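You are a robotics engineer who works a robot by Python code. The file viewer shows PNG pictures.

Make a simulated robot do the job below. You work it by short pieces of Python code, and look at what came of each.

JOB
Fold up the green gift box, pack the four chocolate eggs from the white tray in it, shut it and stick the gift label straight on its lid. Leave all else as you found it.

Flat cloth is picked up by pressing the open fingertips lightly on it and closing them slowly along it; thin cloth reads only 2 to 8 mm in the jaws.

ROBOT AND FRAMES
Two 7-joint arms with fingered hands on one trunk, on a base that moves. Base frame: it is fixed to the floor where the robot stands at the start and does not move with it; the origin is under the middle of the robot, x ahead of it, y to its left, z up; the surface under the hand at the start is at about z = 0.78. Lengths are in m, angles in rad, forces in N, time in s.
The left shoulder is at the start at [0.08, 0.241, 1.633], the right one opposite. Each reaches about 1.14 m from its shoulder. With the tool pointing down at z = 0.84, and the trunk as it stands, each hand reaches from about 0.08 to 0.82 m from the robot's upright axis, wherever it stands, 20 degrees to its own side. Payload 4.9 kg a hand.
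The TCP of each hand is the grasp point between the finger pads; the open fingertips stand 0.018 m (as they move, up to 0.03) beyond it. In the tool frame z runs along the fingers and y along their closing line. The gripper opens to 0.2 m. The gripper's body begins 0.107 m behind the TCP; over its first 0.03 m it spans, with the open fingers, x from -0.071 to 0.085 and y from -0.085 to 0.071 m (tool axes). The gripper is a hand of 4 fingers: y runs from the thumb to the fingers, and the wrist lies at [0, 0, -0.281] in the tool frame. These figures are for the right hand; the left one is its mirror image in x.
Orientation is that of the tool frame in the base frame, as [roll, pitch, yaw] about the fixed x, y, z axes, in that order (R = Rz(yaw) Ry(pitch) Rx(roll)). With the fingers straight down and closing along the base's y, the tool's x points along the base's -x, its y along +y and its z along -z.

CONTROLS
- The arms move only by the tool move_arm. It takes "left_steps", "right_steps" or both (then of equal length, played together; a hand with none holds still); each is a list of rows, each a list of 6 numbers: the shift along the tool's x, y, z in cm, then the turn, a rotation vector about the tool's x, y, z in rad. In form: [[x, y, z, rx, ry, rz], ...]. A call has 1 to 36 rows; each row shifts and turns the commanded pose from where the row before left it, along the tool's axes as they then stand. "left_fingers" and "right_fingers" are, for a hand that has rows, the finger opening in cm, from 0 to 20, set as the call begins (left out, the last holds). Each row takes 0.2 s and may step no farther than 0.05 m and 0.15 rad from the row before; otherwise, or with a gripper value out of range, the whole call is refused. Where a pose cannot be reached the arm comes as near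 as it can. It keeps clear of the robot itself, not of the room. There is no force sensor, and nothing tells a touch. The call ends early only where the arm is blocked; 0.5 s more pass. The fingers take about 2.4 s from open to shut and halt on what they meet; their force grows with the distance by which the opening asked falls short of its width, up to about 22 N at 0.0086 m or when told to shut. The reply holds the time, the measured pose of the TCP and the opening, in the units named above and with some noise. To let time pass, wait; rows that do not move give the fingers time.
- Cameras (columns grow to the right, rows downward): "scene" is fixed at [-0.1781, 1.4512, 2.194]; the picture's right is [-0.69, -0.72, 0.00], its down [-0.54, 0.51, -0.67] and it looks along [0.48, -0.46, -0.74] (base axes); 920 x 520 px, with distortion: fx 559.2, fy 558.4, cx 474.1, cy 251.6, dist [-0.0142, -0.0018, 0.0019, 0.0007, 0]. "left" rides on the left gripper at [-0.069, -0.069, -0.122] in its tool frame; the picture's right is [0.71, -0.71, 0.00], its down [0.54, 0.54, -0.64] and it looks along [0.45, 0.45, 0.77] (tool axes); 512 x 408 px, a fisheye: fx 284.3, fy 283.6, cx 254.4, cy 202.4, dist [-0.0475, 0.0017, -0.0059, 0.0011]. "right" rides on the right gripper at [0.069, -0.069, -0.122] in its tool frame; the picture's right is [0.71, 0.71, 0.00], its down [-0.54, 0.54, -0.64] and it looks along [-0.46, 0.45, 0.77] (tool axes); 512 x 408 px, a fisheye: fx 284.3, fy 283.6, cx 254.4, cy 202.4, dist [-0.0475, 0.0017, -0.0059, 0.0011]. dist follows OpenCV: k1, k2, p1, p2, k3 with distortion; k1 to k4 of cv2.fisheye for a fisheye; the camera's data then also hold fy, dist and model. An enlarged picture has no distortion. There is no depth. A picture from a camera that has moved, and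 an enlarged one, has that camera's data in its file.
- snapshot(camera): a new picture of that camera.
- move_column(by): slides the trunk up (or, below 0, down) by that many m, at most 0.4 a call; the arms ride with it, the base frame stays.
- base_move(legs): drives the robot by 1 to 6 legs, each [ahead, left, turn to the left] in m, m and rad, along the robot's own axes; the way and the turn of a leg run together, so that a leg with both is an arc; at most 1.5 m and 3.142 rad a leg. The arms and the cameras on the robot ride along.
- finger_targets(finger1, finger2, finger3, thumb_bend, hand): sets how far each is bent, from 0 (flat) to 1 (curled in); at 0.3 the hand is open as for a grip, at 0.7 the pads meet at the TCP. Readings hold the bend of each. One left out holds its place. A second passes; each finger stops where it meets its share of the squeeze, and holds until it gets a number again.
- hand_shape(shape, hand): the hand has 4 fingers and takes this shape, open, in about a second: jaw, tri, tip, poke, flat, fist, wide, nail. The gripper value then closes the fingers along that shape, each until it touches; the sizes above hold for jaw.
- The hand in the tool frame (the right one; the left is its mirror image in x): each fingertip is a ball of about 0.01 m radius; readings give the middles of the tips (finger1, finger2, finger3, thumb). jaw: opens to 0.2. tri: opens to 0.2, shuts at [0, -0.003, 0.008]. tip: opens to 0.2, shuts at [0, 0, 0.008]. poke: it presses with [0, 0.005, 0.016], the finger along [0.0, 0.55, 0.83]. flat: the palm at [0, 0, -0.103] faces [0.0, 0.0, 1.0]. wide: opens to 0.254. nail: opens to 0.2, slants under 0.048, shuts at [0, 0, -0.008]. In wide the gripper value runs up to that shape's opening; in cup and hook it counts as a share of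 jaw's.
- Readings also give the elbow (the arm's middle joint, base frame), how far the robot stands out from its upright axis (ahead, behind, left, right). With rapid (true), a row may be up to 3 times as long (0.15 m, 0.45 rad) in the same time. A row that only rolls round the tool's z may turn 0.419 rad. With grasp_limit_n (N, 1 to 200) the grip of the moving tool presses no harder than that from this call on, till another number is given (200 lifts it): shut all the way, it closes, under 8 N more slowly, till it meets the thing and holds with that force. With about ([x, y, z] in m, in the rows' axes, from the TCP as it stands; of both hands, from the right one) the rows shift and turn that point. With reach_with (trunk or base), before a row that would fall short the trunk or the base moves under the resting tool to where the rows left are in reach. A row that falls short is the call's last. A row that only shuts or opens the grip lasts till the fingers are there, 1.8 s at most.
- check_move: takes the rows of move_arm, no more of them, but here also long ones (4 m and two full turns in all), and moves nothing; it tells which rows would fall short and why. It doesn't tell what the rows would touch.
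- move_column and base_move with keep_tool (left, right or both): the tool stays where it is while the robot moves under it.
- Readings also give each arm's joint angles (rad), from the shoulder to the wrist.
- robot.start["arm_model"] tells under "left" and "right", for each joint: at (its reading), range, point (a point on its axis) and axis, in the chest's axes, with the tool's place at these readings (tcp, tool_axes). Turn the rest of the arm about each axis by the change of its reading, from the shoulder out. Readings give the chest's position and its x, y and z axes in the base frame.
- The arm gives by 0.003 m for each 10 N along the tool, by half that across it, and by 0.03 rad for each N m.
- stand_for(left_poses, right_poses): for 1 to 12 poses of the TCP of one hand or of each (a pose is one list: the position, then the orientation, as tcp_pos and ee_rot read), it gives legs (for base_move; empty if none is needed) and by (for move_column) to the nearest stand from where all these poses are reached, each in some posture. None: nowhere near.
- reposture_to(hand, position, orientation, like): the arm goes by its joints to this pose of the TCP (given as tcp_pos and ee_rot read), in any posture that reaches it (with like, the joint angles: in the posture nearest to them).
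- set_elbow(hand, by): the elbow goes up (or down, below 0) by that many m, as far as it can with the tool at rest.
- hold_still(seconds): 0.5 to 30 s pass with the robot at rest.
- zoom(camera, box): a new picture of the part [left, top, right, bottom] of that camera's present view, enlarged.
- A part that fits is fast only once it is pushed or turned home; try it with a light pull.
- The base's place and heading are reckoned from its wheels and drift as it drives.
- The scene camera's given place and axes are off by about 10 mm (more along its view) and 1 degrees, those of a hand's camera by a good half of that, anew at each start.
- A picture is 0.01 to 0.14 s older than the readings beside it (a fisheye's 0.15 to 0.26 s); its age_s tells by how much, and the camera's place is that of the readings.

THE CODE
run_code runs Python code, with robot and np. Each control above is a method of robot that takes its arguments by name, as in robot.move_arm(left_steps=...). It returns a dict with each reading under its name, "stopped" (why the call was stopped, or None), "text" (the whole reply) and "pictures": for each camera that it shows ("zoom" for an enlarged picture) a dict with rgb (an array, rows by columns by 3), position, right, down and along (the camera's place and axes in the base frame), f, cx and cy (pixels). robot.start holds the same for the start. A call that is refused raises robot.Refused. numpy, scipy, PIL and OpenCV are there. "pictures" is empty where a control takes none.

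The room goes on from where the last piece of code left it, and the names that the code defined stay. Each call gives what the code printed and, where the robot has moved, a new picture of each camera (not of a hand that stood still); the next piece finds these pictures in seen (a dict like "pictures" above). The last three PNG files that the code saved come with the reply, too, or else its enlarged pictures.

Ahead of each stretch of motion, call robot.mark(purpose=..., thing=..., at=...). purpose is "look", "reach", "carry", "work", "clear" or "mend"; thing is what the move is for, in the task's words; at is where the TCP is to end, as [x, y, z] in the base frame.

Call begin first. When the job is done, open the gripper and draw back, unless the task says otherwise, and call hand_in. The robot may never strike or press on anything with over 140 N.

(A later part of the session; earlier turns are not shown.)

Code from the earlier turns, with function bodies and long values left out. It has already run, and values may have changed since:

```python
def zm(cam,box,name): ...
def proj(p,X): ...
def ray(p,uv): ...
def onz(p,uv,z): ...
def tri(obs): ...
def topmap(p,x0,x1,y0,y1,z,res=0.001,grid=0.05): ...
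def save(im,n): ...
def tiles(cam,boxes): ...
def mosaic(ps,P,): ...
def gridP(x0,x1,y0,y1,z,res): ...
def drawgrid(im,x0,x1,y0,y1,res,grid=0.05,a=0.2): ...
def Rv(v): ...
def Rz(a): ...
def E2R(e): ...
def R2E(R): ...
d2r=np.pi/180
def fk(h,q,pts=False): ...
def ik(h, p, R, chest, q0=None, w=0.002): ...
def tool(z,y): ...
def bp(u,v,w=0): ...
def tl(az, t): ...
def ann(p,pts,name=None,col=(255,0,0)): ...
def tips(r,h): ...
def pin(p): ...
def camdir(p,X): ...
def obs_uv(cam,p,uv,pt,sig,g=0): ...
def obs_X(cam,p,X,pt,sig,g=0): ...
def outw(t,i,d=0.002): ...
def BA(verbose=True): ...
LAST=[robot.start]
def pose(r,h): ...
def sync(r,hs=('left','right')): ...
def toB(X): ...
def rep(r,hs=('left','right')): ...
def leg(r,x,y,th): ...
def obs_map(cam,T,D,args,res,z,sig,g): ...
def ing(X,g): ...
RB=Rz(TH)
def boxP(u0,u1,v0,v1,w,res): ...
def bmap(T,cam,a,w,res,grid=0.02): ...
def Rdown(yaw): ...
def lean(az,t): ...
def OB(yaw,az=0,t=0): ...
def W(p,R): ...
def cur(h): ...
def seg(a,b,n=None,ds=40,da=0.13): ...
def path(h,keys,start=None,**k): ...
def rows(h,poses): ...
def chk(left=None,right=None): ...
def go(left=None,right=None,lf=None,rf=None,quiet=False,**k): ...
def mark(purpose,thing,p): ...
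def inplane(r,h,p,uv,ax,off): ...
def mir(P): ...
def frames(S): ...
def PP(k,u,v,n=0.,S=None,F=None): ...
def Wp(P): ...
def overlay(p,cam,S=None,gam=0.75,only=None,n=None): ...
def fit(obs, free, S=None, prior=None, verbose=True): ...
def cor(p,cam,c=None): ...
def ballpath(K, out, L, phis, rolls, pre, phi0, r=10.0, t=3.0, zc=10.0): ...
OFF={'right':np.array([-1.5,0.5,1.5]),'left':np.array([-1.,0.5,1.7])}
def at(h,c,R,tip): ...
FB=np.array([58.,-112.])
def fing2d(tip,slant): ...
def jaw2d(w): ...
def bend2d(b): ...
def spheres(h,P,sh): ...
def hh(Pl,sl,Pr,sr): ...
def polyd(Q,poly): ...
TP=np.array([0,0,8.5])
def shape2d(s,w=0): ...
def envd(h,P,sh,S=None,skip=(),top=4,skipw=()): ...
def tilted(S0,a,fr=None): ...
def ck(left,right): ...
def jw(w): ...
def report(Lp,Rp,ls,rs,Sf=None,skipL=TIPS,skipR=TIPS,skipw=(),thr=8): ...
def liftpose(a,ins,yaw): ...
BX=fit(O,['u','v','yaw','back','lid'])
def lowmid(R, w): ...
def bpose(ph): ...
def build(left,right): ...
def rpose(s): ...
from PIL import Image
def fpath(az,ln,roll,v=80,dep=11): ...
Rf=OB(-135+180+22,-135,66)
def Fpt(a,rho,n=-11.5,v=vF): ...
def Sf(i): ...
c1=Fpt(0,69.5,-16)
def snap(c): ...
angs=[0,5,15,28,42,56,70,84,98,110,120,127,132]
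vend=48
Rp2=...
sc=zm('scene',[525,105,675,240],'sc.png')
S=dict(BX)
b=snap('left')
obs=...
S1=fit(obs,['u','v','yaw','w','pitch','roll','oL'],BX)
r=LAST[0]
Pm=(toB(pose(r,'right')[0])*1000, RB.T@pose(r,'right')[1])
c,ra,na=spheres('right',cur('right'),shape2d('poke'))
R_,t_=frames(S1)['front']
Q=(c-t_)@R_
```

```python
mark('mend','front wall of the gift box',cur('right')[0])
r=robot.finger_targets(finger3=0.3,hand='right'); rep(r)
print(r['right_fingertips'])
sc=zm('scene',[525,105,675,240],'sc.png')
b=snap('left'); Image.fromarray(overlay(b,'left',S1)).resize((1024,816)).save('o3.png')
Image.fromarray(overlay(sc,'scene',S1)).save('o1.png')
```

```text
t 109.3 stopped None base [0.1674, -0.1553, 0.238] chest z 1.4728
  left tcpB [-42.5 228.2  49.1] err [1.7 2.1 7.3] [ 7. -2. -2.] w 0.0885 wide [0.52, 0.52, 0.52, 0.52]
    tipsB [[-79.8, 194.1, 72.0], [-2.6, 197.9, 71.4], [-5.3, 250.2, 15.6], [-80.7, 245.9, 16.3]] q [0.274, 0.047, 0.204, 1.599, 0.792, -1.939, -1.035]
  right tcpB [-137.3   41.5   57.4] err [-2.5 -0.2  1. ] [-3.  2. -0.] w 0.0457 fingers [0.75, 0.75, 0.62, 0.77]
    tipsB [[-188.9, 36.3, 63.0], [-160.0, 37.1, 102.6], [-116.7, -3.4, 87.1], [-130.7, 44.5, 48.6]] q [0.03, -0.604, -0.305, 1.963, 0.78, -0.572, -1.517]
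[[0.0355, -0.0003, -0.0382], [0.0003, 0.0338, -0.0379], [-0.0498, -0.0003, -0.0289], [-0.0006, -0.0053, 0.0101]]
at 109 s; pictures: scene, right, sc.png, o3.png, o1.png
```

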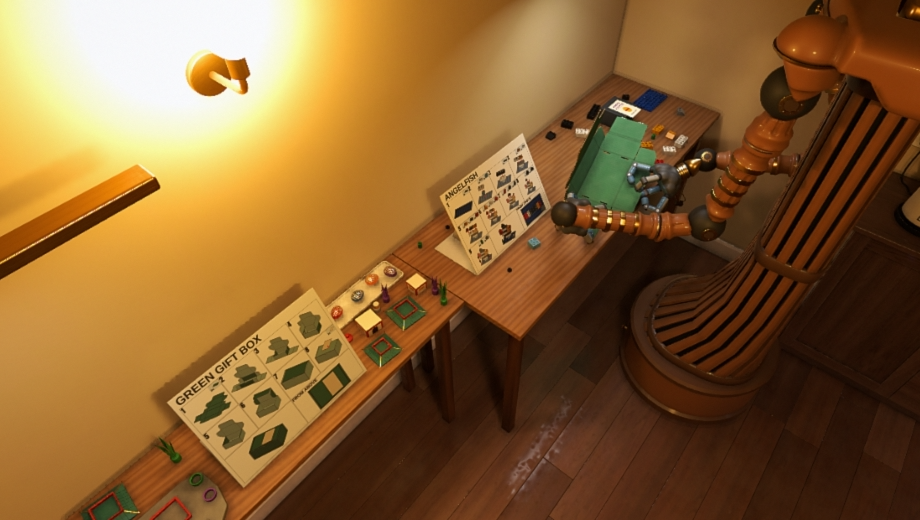

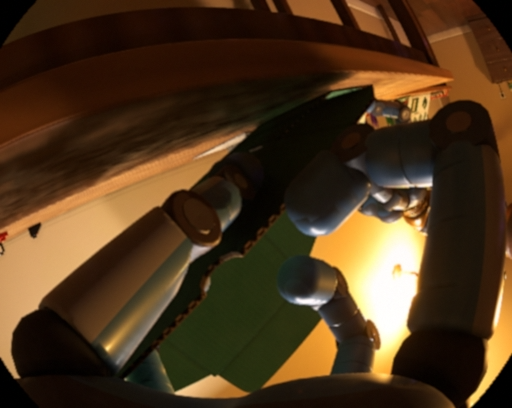

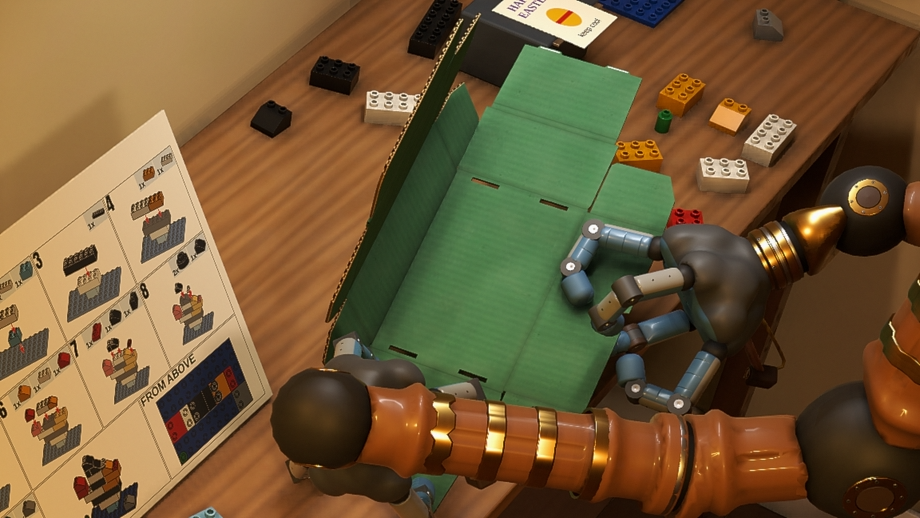

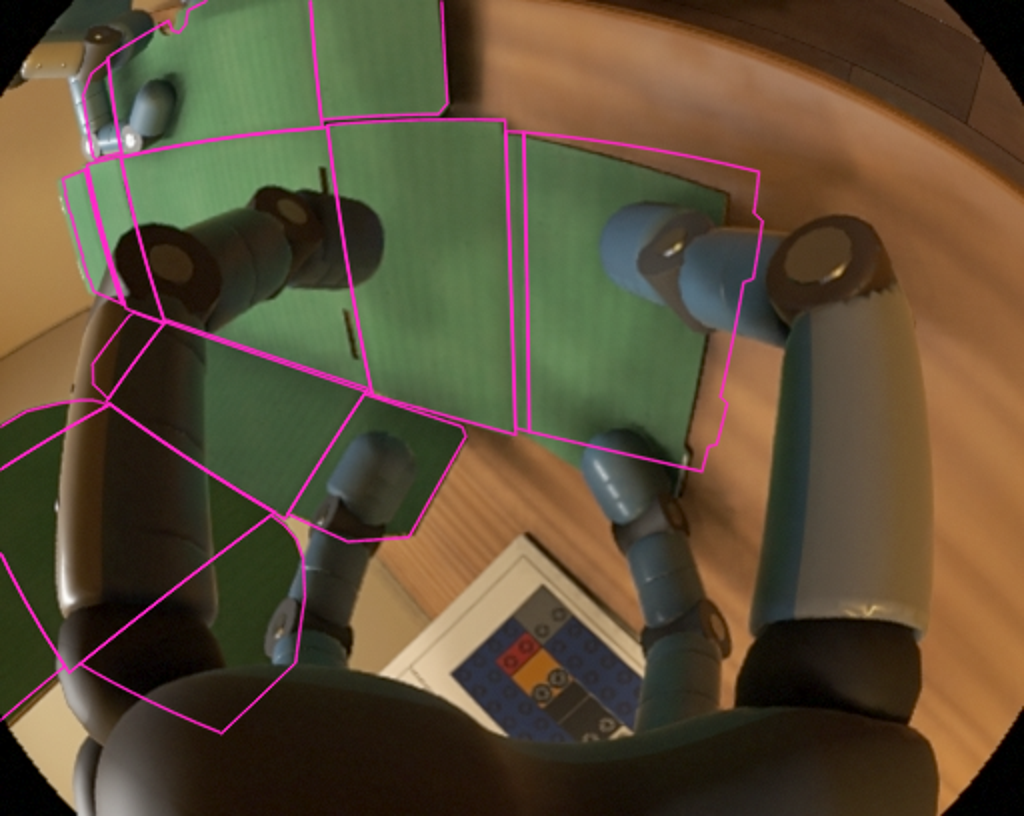

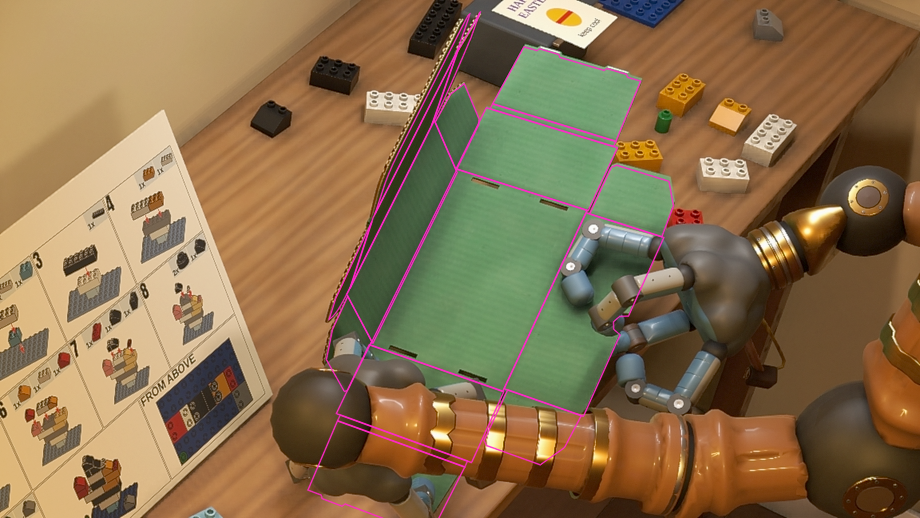

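```python
a=snap('right')
Image.fromarray(overlay(a,'right',S1,gam=0.45)).resize((1024,816)).save('o2.png')
g=(255*(a['rgb']/255.)**0.45).astype('uint8'); Image.fromarray(g).resize((1024,816),Image.BICUBIC).save('g.png')
r=robot.snapshot(camera='right'); print(r['text'][:900])
```

```text
taken
at 109 s; pictures: o2.png, g.png
```

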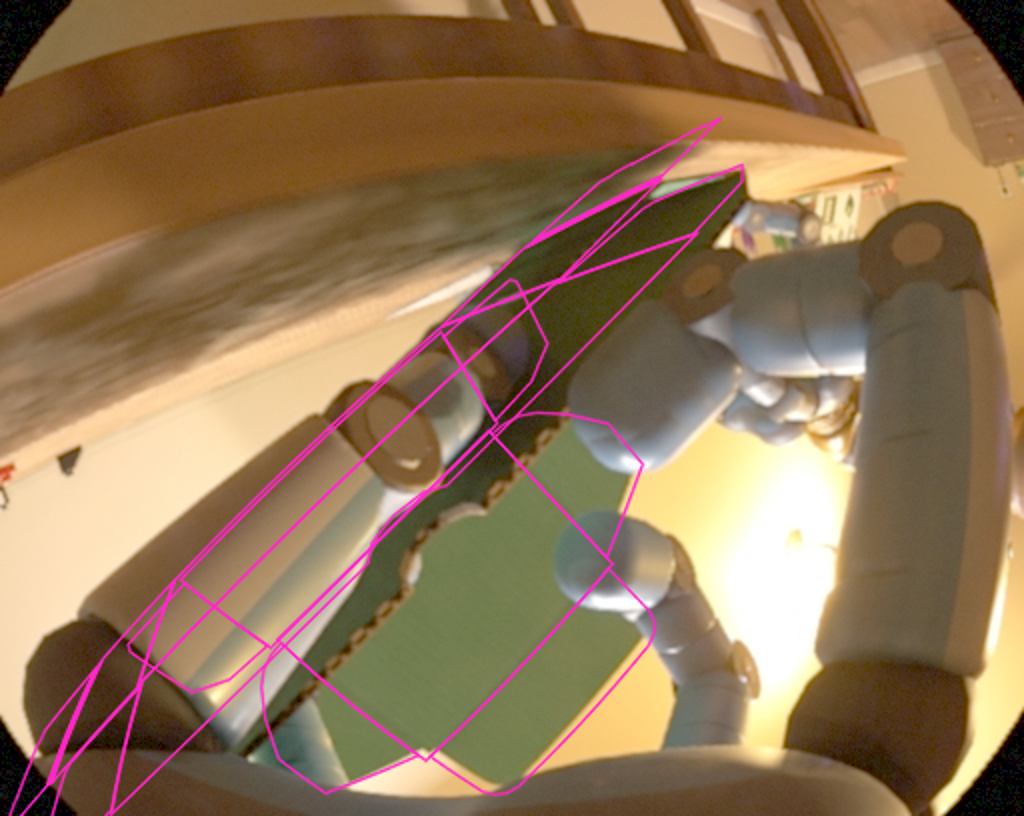

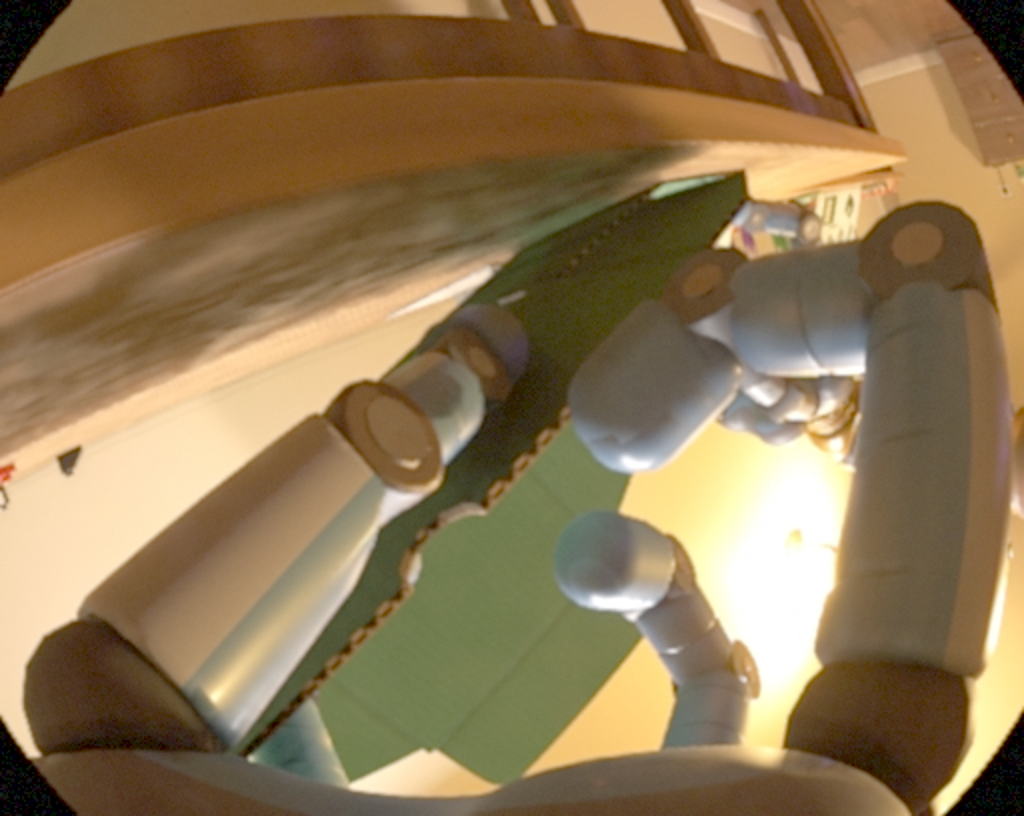

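```python
r=robot.hold_still(seconds=2.0); rep(r)
print(r['right_fingertips'])
sc=zm('scene',[525,105,675,240],'sc.png')
b=snap('left'); Image.fromarray(overlay(b,'left',S1)).resize((1024,816)).save('o3.png')
a=snap('right'); Image.fromarray(overlay(a,'right',S1,gam=0.45)).resize((1024,816)).save('o2.png')
```

```text
t 111.3 stopped None base [0.1674, -0.1553, 0.238] chest z 1.4728
  left tcpB [-42.5 228.1  49.1] err [1.7 2.  7.3] [ 5. -1. -5.] w 0.0889 wide [0.52, 0.52, 0.52, 0.52]
    tipsB [[-79.9, 194.1, 72.2], [-2.7, 197.8, 71.4], [-5.3, 249.9, 15.5], [-80.7, 245.8, 16.3]] q [0.274, 0.049, 0.204, 1.597, 0.791, -1.943, -1.037]
  right tcpB [-137.2   41.5   57.4] err [-2.4 -0.3  1. ] [-4.  2.  3.] w 0.0459 fingers [0.75, 0.75, 0.54, 0.77]
    tipsB [[-188.8, 36.1, 63.0], [-159.9, 37.1, 102.6], [-99.9, 3.5, 82.0], [-131.4, 45.3, 47.6]] q [0.028, -0.604, -0.305, 1.963, 0.78, -0.572, -1.517]
[[0.0355, -0.0003, -0.0382], [0.0003, 0.0338, -0.0379], [-0.0574, -0.0001, -0.0119], [0.0008, -0.0056, 0.0106]]
at 111 s; pictures: scene, sc.png, o3.png, o2.png
```

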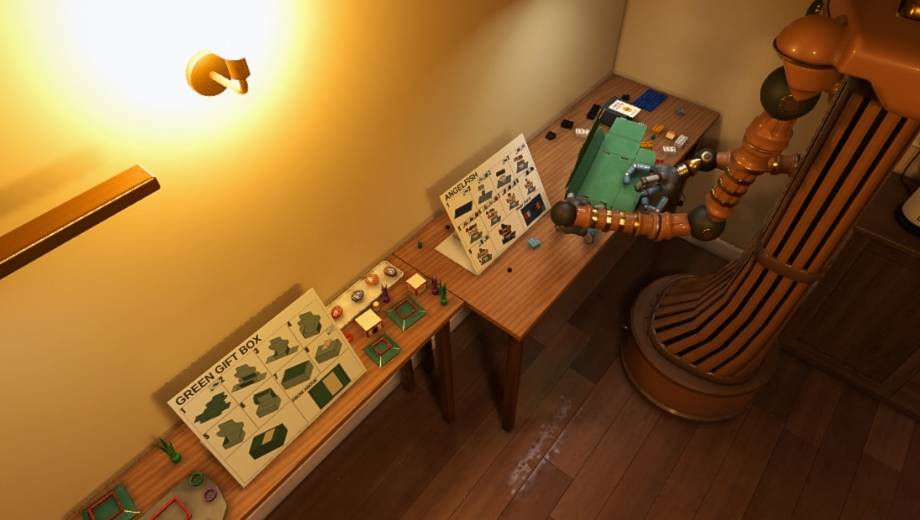

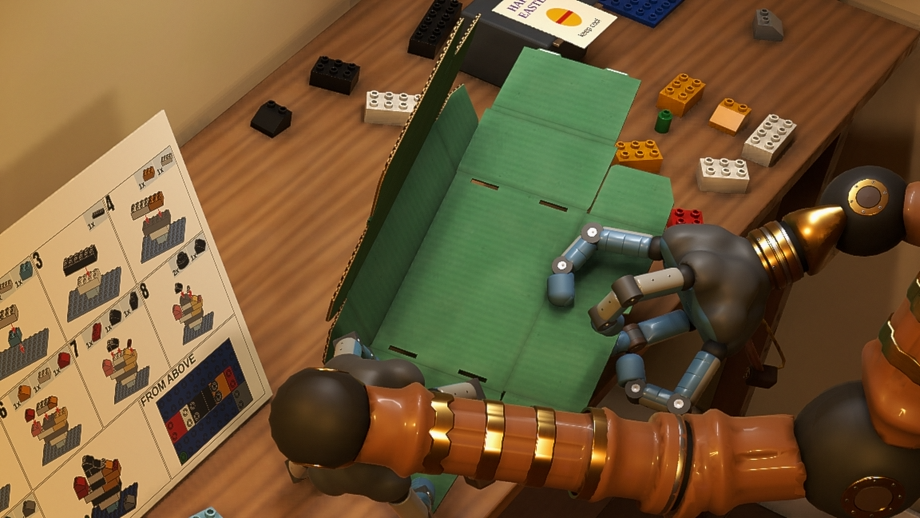

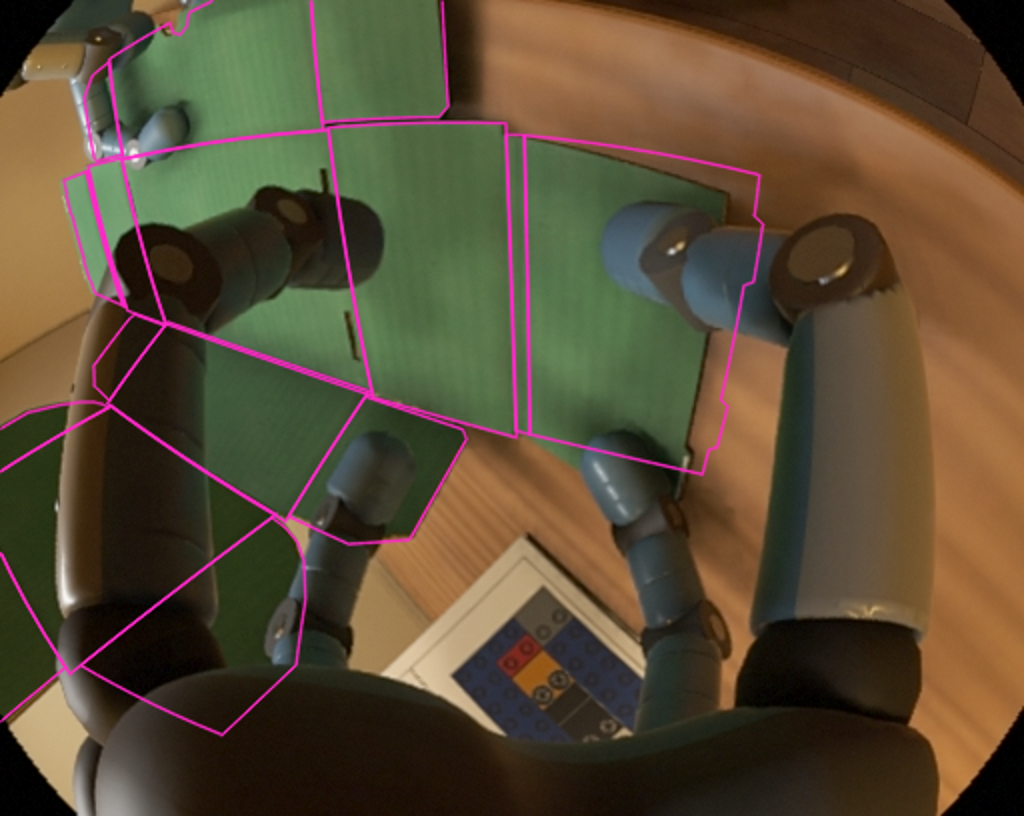

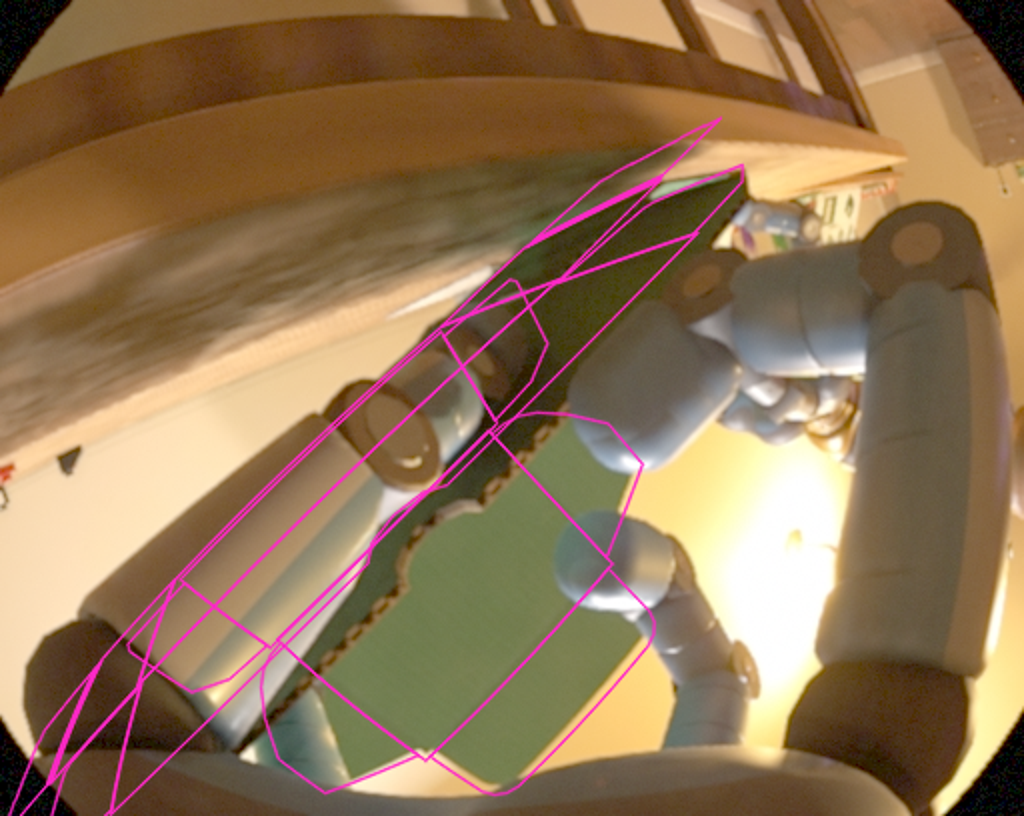

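```python
def rolled(S0,roll,front):
    S=dict(S0); k0=PP('oL',0,189,S=S0); S['roll']=roll; S['front']=front; S['oL']=S0['oL']*roll/S0['roll']
    d=k0-PP('oL',0,189,S=S); S['u']+=d[0]; S['v']+=d[1]; S['w']+=d[2]; S['sL']=S['iL']=-(S['roll']+S['oL'])/2; return S
S1['front']=4
P0=cur('right'); R0,t0=frames(S1)['front']; rel=(R0.T@(P0[0]-t0),R0.T@P0[1])
def clampP(roll,a):
    S=rolled(S1,roll,a); R,t=frames(S)['front']; return (R@rel[0]+t,R@rel[1]),S
seq=[(-19,9),(-17.5,15),(-15.5,21),(-13,27),(-10,33),(-7,39),(-4,45),(-1.5,51),(0,57)]
Rp=[clampP(*s)[0] for s in seq]
shR=shape2d('poke'); shR[2]=[FB,np.array([96,-58.]),np.array([80,-23.]),np.array([57,-12.])]
report(None,Rp,jw(90),shR,lambda i:clampP(*seq[i])[1],thr=12,skipw=('front',))
print(ck(None,Rp)); print(Rp[-1][0],Rp[-1][1][:,2], clampP(0,57)[1])
```

```text
0 [('R', 3.2, 'f3d', 'base')]
1 [('R', 3.1, 'f3d', 'base')]
2 [('R', 3.1, 'f3d', 'base')]
3 [('R', 3.1, 'f3d', 'base')]
4 [('R', 3.1, 'f3d', 'base')]
5 [('R', 2.6, 'f3m', 'base')]
6 [('R', 1.9, 'f3m', 'base')]
7 [('R', 1.0, 'f3m', 'base'), ('R', 10.1, 'f3m', 'table')]
8 [('R', 0.0, 'f3m', 'base'), ('R', 3.1, 'f3m', 'table')]
rows 9
every row is in reach
[-113.30714008   32.9779024    39.8409658 ] [ 0.14825122  0.7029411  -0.69562589] {'front': 57, 'back': 70, 'lid': 29.5, 'tuck': 0.0, 'eFL': 0.0, 'eBL': 0.0, 'dL': 0.0, 'oL': np.float64(0.0), 'sL': np.float64(-0.0), 'iL': np.float64(-0.0), 'eFR': 0.0, 'eBR': 0.0, 'dR': 0.0, 'oR': 0.0, 'sR': 0.0, 'iR': 0.0, 'u': np.float64(-16.524399156003046), 'v': np.float64(-1.0943861361916323), 'yaw': np.float64(5.786467003623032), 'w': np.float64(0.3754421188844077), 'pitch': np.float64(-0.35222581119429947), 'roll': 0}
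at 111 s; pictures: scene
```

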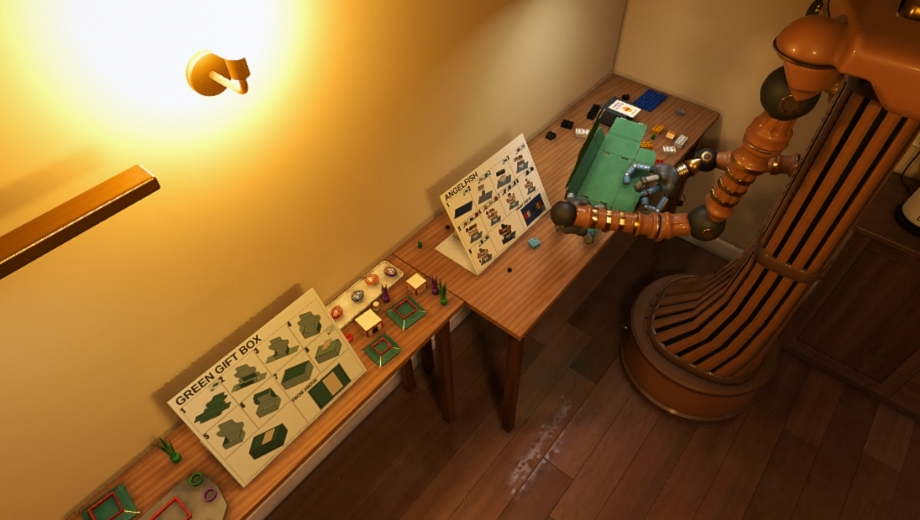

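```python
mark('work','front wall of the gift box',Rp[4][0])
r=go(right=Rp[:5]); rep(r,['left']); print(r['right_fingertips'])
S=clampP(*seq[4])[1]
sc=zm('scene',[525,105,675,240],'sc.png')
Image.fromarray(overlay(sc,'scene',S)).save('o1.png')
b=snap('left'); Image.fromarray(overlay(b,'left',S)).resize((1024,816)).save('o3.png')
```

```text
t 113.3 stopped None base [0.1673, -0.1553, 0.238] chest z 1.473
  right tcpB [-130.5   37.6   53.5] err [-3.1 -0.9  0.5] [-7. -1.  3.] w 0.0473 fingers [0.75, 0.75, 0.49, 0.77]
    tipsB [[-173.5, 36.7, 83.0], [-129.7, 29.3, 103.6], [-84.1, -7.0, 49.1], [-128.8, 40.6, 39.1]] q [0.073, -0.49, -0.339, 2.037, 0.496, -0.981, -0.775]
t 113.3 stopped None base [0.1673, -0.1553, 0.238] chest z 1.473
  left tcpB [-42.3 228.1  49.1] err [1.9 2.  7.3] [ 5. -1. -5.] w 0.0897 wide [0.52, 0.52, 0.52, 0.52]
    tipsB [[-79.7, 194.1, 72.2], [-2.5, 197.8, 71.4], [-4.6, 250.5, 15.8], [-80.5, 245.8, 16.3]] q [0.274, 0.049, 0.204, 1.597, 0.791, -1.941, -1.037]
[[0.0355, -0.0003, -0.0382], [0.0003, 0.0338, -0.0379], [-0.0643, 0.0003, -0.0053], [-0.0012, -0.0084, 0.0121]]
at 113 s; pictures: scene, right, sc.png, o1.png, o3.png
```

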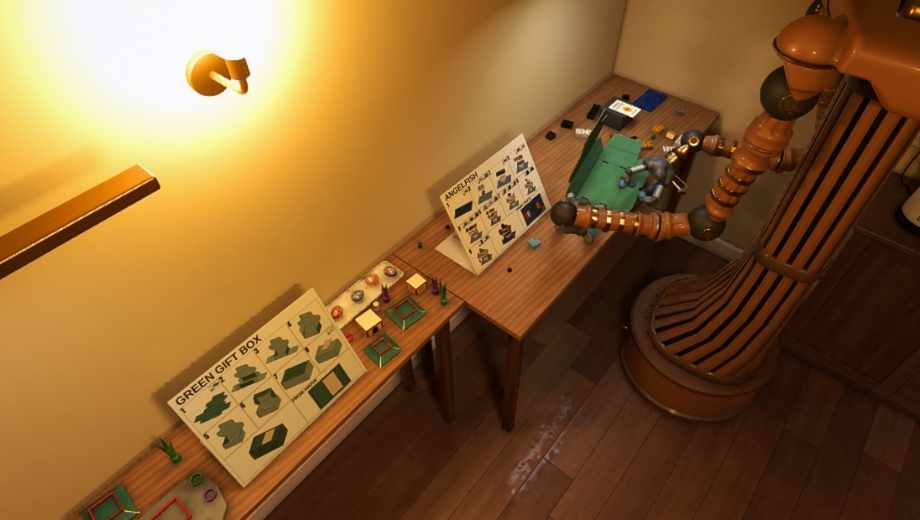

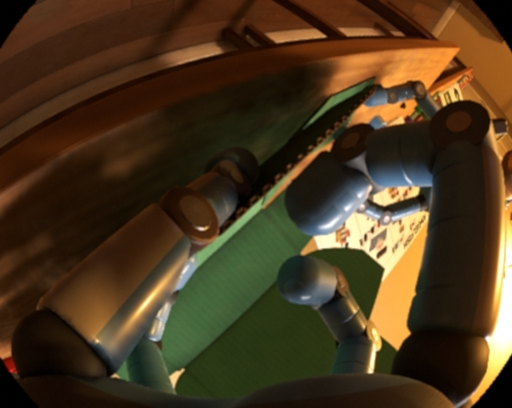

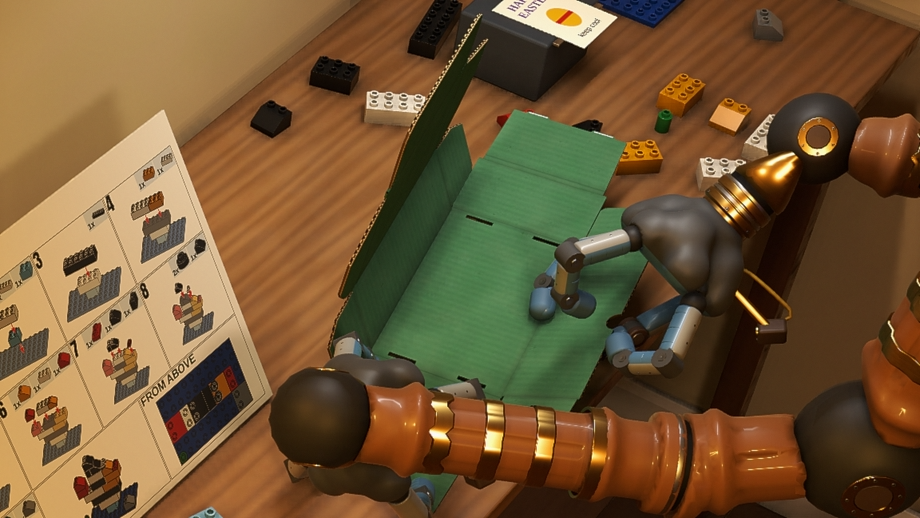

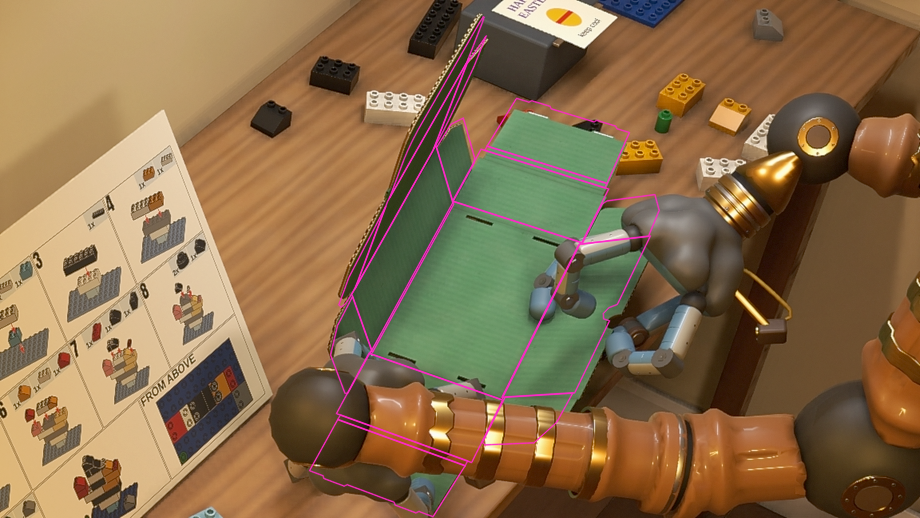

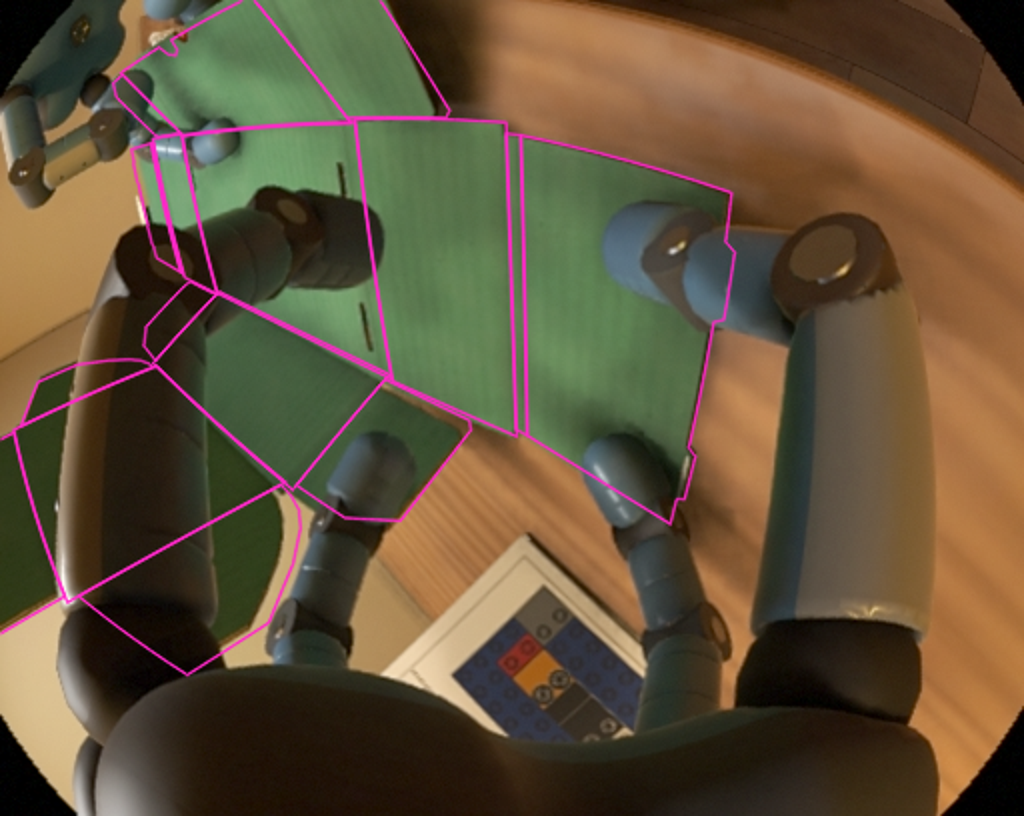

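```python
Sflat=dict(clampP(0,57)[1]); Sflat.update(w=0,pitch=0,roll=0,sL=0,iL=0,oL=0)
Re=Rp[-1][1]
def Fq(a_,rho,n,v): S=dict(Sflat); S['front']=a_; return PP('front',-66.5-rho,v,n,S=S)
Rt,tt=frames(Sflat)['front']; print('thumb rel',Rt.T@(Rp[-1][0]+OFF['right']+Re@TP-tt)+[66.5,0,0])
aa=[68,80,92,104,115,125,132]
RpC=[at('right',Fq(a_,np.interp(a_,[57,92,132],[42,56,56]),-2.5,np.interp(a_,[57,132],[49,40])),Re,TP) for a_ in aa]
shR[2]=[FB,np.array([99,-58.]),np.array([85,-22.]),np.array([66,-4.])]
def Sf(i): S=dict(Sflat); S['front']=aa[i]; return S
report(None,RpC,jw(90),shR,Sf,skipR=('thdT','thd'),thr=12)
print(ck(None,Rp[5:]+RpC))
```

```text
thumb rel [-43.05178605  50.82172214  -5.28445438]
0 [('R', -0.0, 'thm', 'front'), ('R', 3.8, 'f3d', 'base'), ('R', 6.8, 'f3d', 'table')]
1 [('R', 2.6, 'thm', 'front'), ('R', 11.7, 'f3d', 'base')]
2 [('R', 4.7, 'thm', 'front')]
3 [('R', 2.2, 'f3p', 'front')]
4 [('R', -0.2, 'f3p', 'front')]
5 [('R', -0.8, 'f3p', 'front'), ('R', 9.0, 'f3d', 'base')]
6 [('R', -0.5, 'f3p', 'front'), ('R', 5.0, 'f3d', 'base'), ('R', 8.0, 'f3d', 'table')]
rows 7
every row is in reach
at 113 s; pictures: scene
```

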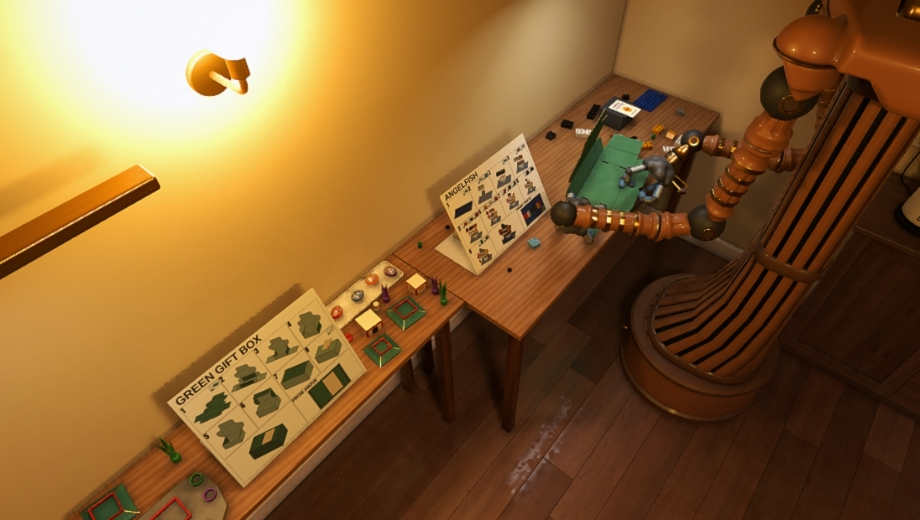

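```python
RpC=[at('right',Fq(a_,np.interp(a_,[57,92,132],[42,56,56]),-2.5,np.interp(a_,[57,132],[49,40])),Rv([0,-np.interp(a_,[60,125],[0,28])*d2r,0])@Re,TP) for a_ in aa]
report(None,RpC,jw(90),shR,Sf,skipR=('thdT','thd'),thr=8)
t=ck(None,Rp[5:]+RpC); print(t)
if t.startswith('every'):
    mark('work','front wall of the gift box',RpC[-1][0])
    r=go(right=Rp[5:]+RpC); rep(r,['left']); print(r['right_fingertips'])
    S=Sf(6)
    sc=zm('scene',[525,105,675,240],'sc.png')
    Image.fromarray(overlay(sc,'scene',S)).save('o1.png')
    b=snap('left'); Image.fromarray(overlay(b,'left',S)).resize((1024,816)).save('o3.png')
```

```text
0 [('R', 0.8, 'thm', 'front'), ('R', 6.2, 'f3d', 'base')]
1 [('R', 4.3, 'thm', 'front')]
2 [('R', 2.6, 'f3p', 'front')]
3 [('R', 1.3, 'f3p', 'front')]
4 [('R', 0.8, 'f3p', 'front')]
5 [('R', 0.8, 'f3p', 'front')]
6 [('R', 1.1, 'f3p', 'front')]
rows 7
every row is in reach
t 116.0 stopped None base [0.1674, -0.1553, 0.238] chest z 1.4725
  right tcpB [-53.2  28.1  50.8] err [-1.5 -0.5  2.2] [-7.  1.  7.] w 0.0477 fingers [0.75, 0.75, 0.42, 0.77]
    tipsB [[-97.6, 23.3, 77.6], [-54.9, 13.2, 99.3], [9.3, -21.5, 37.0], [-52.1, 33.2, 35.7]] q [0.105, -0.344, -0.279, 1.871, 0.766, -0.951, -0.93]
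t 116.0 stopped None base [0.1674, -0.1553, 0.238] chest z 1.4725
  left tcpB [-41.4 230.8  50. ] err [2.9 4.7 8.2] [ 8. -6. -2.] w 0.0895 wide [0.52, 0.52, 0.52, 0.52]
    tipsB [[-78.8, 196.7, 72.8], [-1.6, 200.5, 72.4], [-2.2, 253.7, 15.3], [-80.2, 247.9, 16.8]] q [0.274, 0.045, 0.204, 1.602, 0.791, -1.937, -1.038]
[[0.0355, -0.0003, -0.0382], [0.0003, 0.0338, -0.0379], [-0.081, 0.0006, 0.001], [-0.0002, -0.0101, 0.0124]]
at 116 s; pictures: scene, right, sc.png, o1.png, o3.png
```

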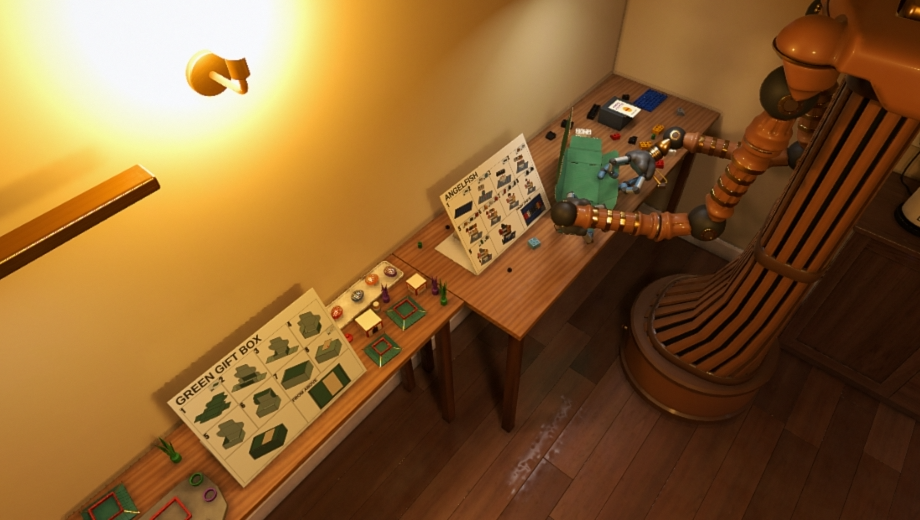

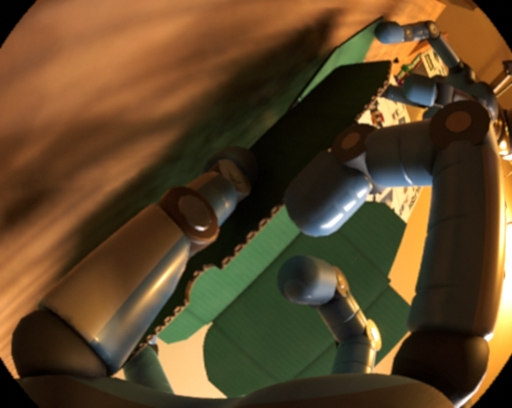

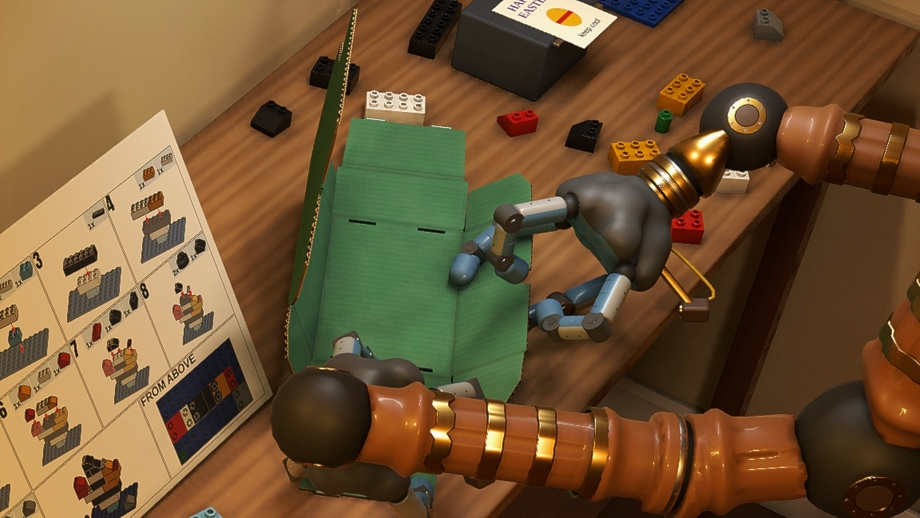

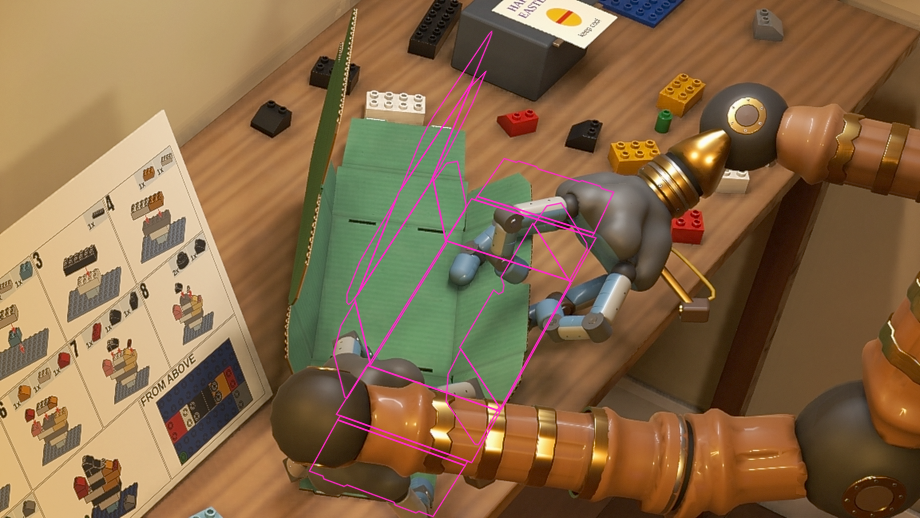

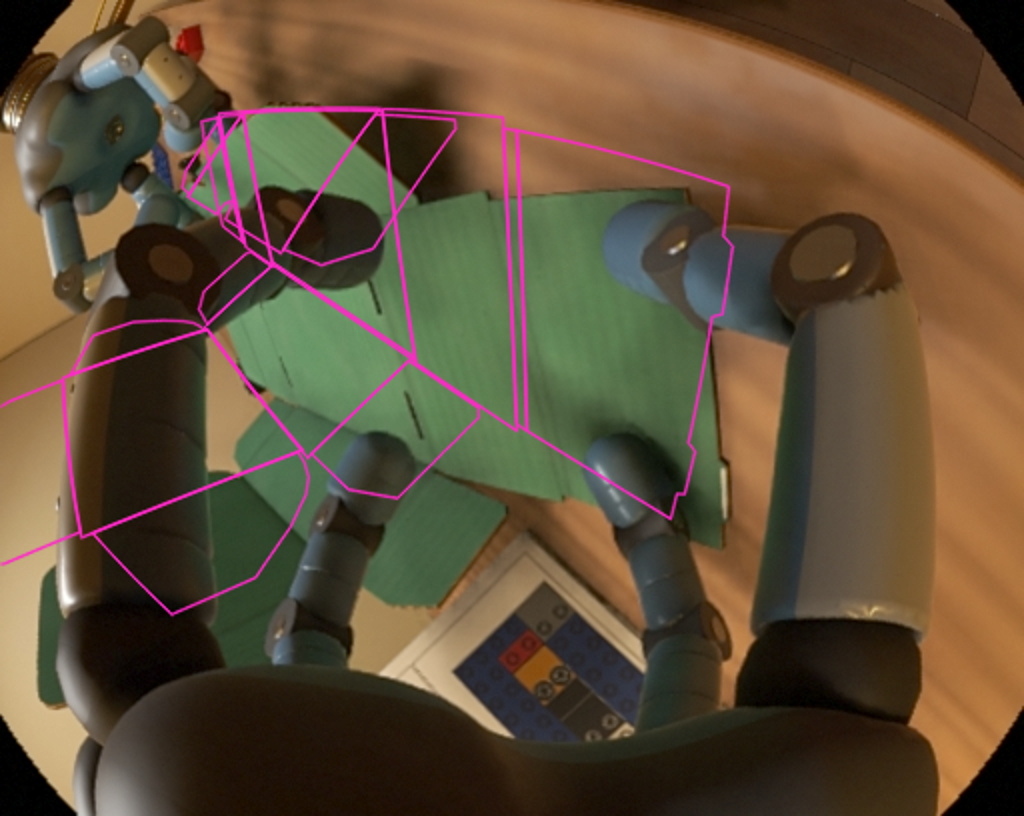

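```python
a=snap('right')
obs=[('scene',sc,(351,120),'iR',(60.5,-269,1.5)),('scene',sc,(465,130),'iR',(-60.5,-269,1.5)),
('scene',sc,(362,222),'base',(35,-102,1.5)),('scene',sc,(431,230),'base',(-35,-102,1.5)),
('left',b,(414/2,415/2),'base',(35,102,1.5)),('left',b,(376/2,295/2),'base',(-35,102,1.5)),('left',b,(487/2,192/2),'oL',(-67.5,186.5,1.5)),('left',b,(562/2,498/2),'oL',(67.5,186.5,1.5)),
('left',b,(690/2,190/2),'iL',(-60.5,269,1.5)),('left',b,(722/2,546/2),'iL',(60.5,269,1.5)),('scene',sc,(529,177),'eFR',(-126,-167,0)),('left',b,(420/2,203/2),'eFL',(-70,165,0))]
S0_=dict(Sflat); S0_.update(front=50,yaw=25,u=50,roll=-8,w=20)
S2=fit(obs,['u','v','yaw','w','pitch','roll','oL','iL','front'],S0_)
Image.fromarray(overlay(sc,'scene',S2)).save('o1.png')
Image.fromarray(overlay(b,'left',S2)).resize((1024,816)).save('o3.png')
Image.fromarray(overlay(a,'right',S2,gam=0.5)).resize((1024,816)).save('o2.png')
for k,q in [('iR',(60.5,-269)),('iR',(-60.5,-269)),('oR',(67.5,-186)),('eBL',(70,165)),('eBL',(126,167)),('dL',(202,166.5)),('dL',(243,166.5)),('iL',(60.5,269)),('iL',(-60.5,269))]: print(k,q,PP(k,*q,S=S2).round(0))
```

```text
{'u': 62.6, 'v': 26.4, 'yaw': 22.9, 'w': 19.8, 'pitch': 1.2, 'roll': -2.0, 'oL': -10.1, 'iL': 12.0, 'front': 25.4} res [1.9 1.5 0.9 1.2 1.3 3.6 1.2 1.7 1.3 1.2 5.8 0.5]
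iR (60.5, -269) [ 223. -198.   29.]
iR (-60.5, -269) [ 112. -245.   32.]
oR (67.5, -186) [ 197. -119.   26.]
eBL (70, 165) [ 61. 205.  18.]
eBL (126, 167) [ 78. 216.  70.]
dL (202, 166.5) [ 75. 217. 144.]
dL (243, 166.5) [ 69. 216. 184.]
iL (60.5, 269) [ 14. 296.  -1.]
iL (-60.5, 269) [-98. 249.   1.]
at 116 s; pictures: o1.png, o3.png, o2.png
```

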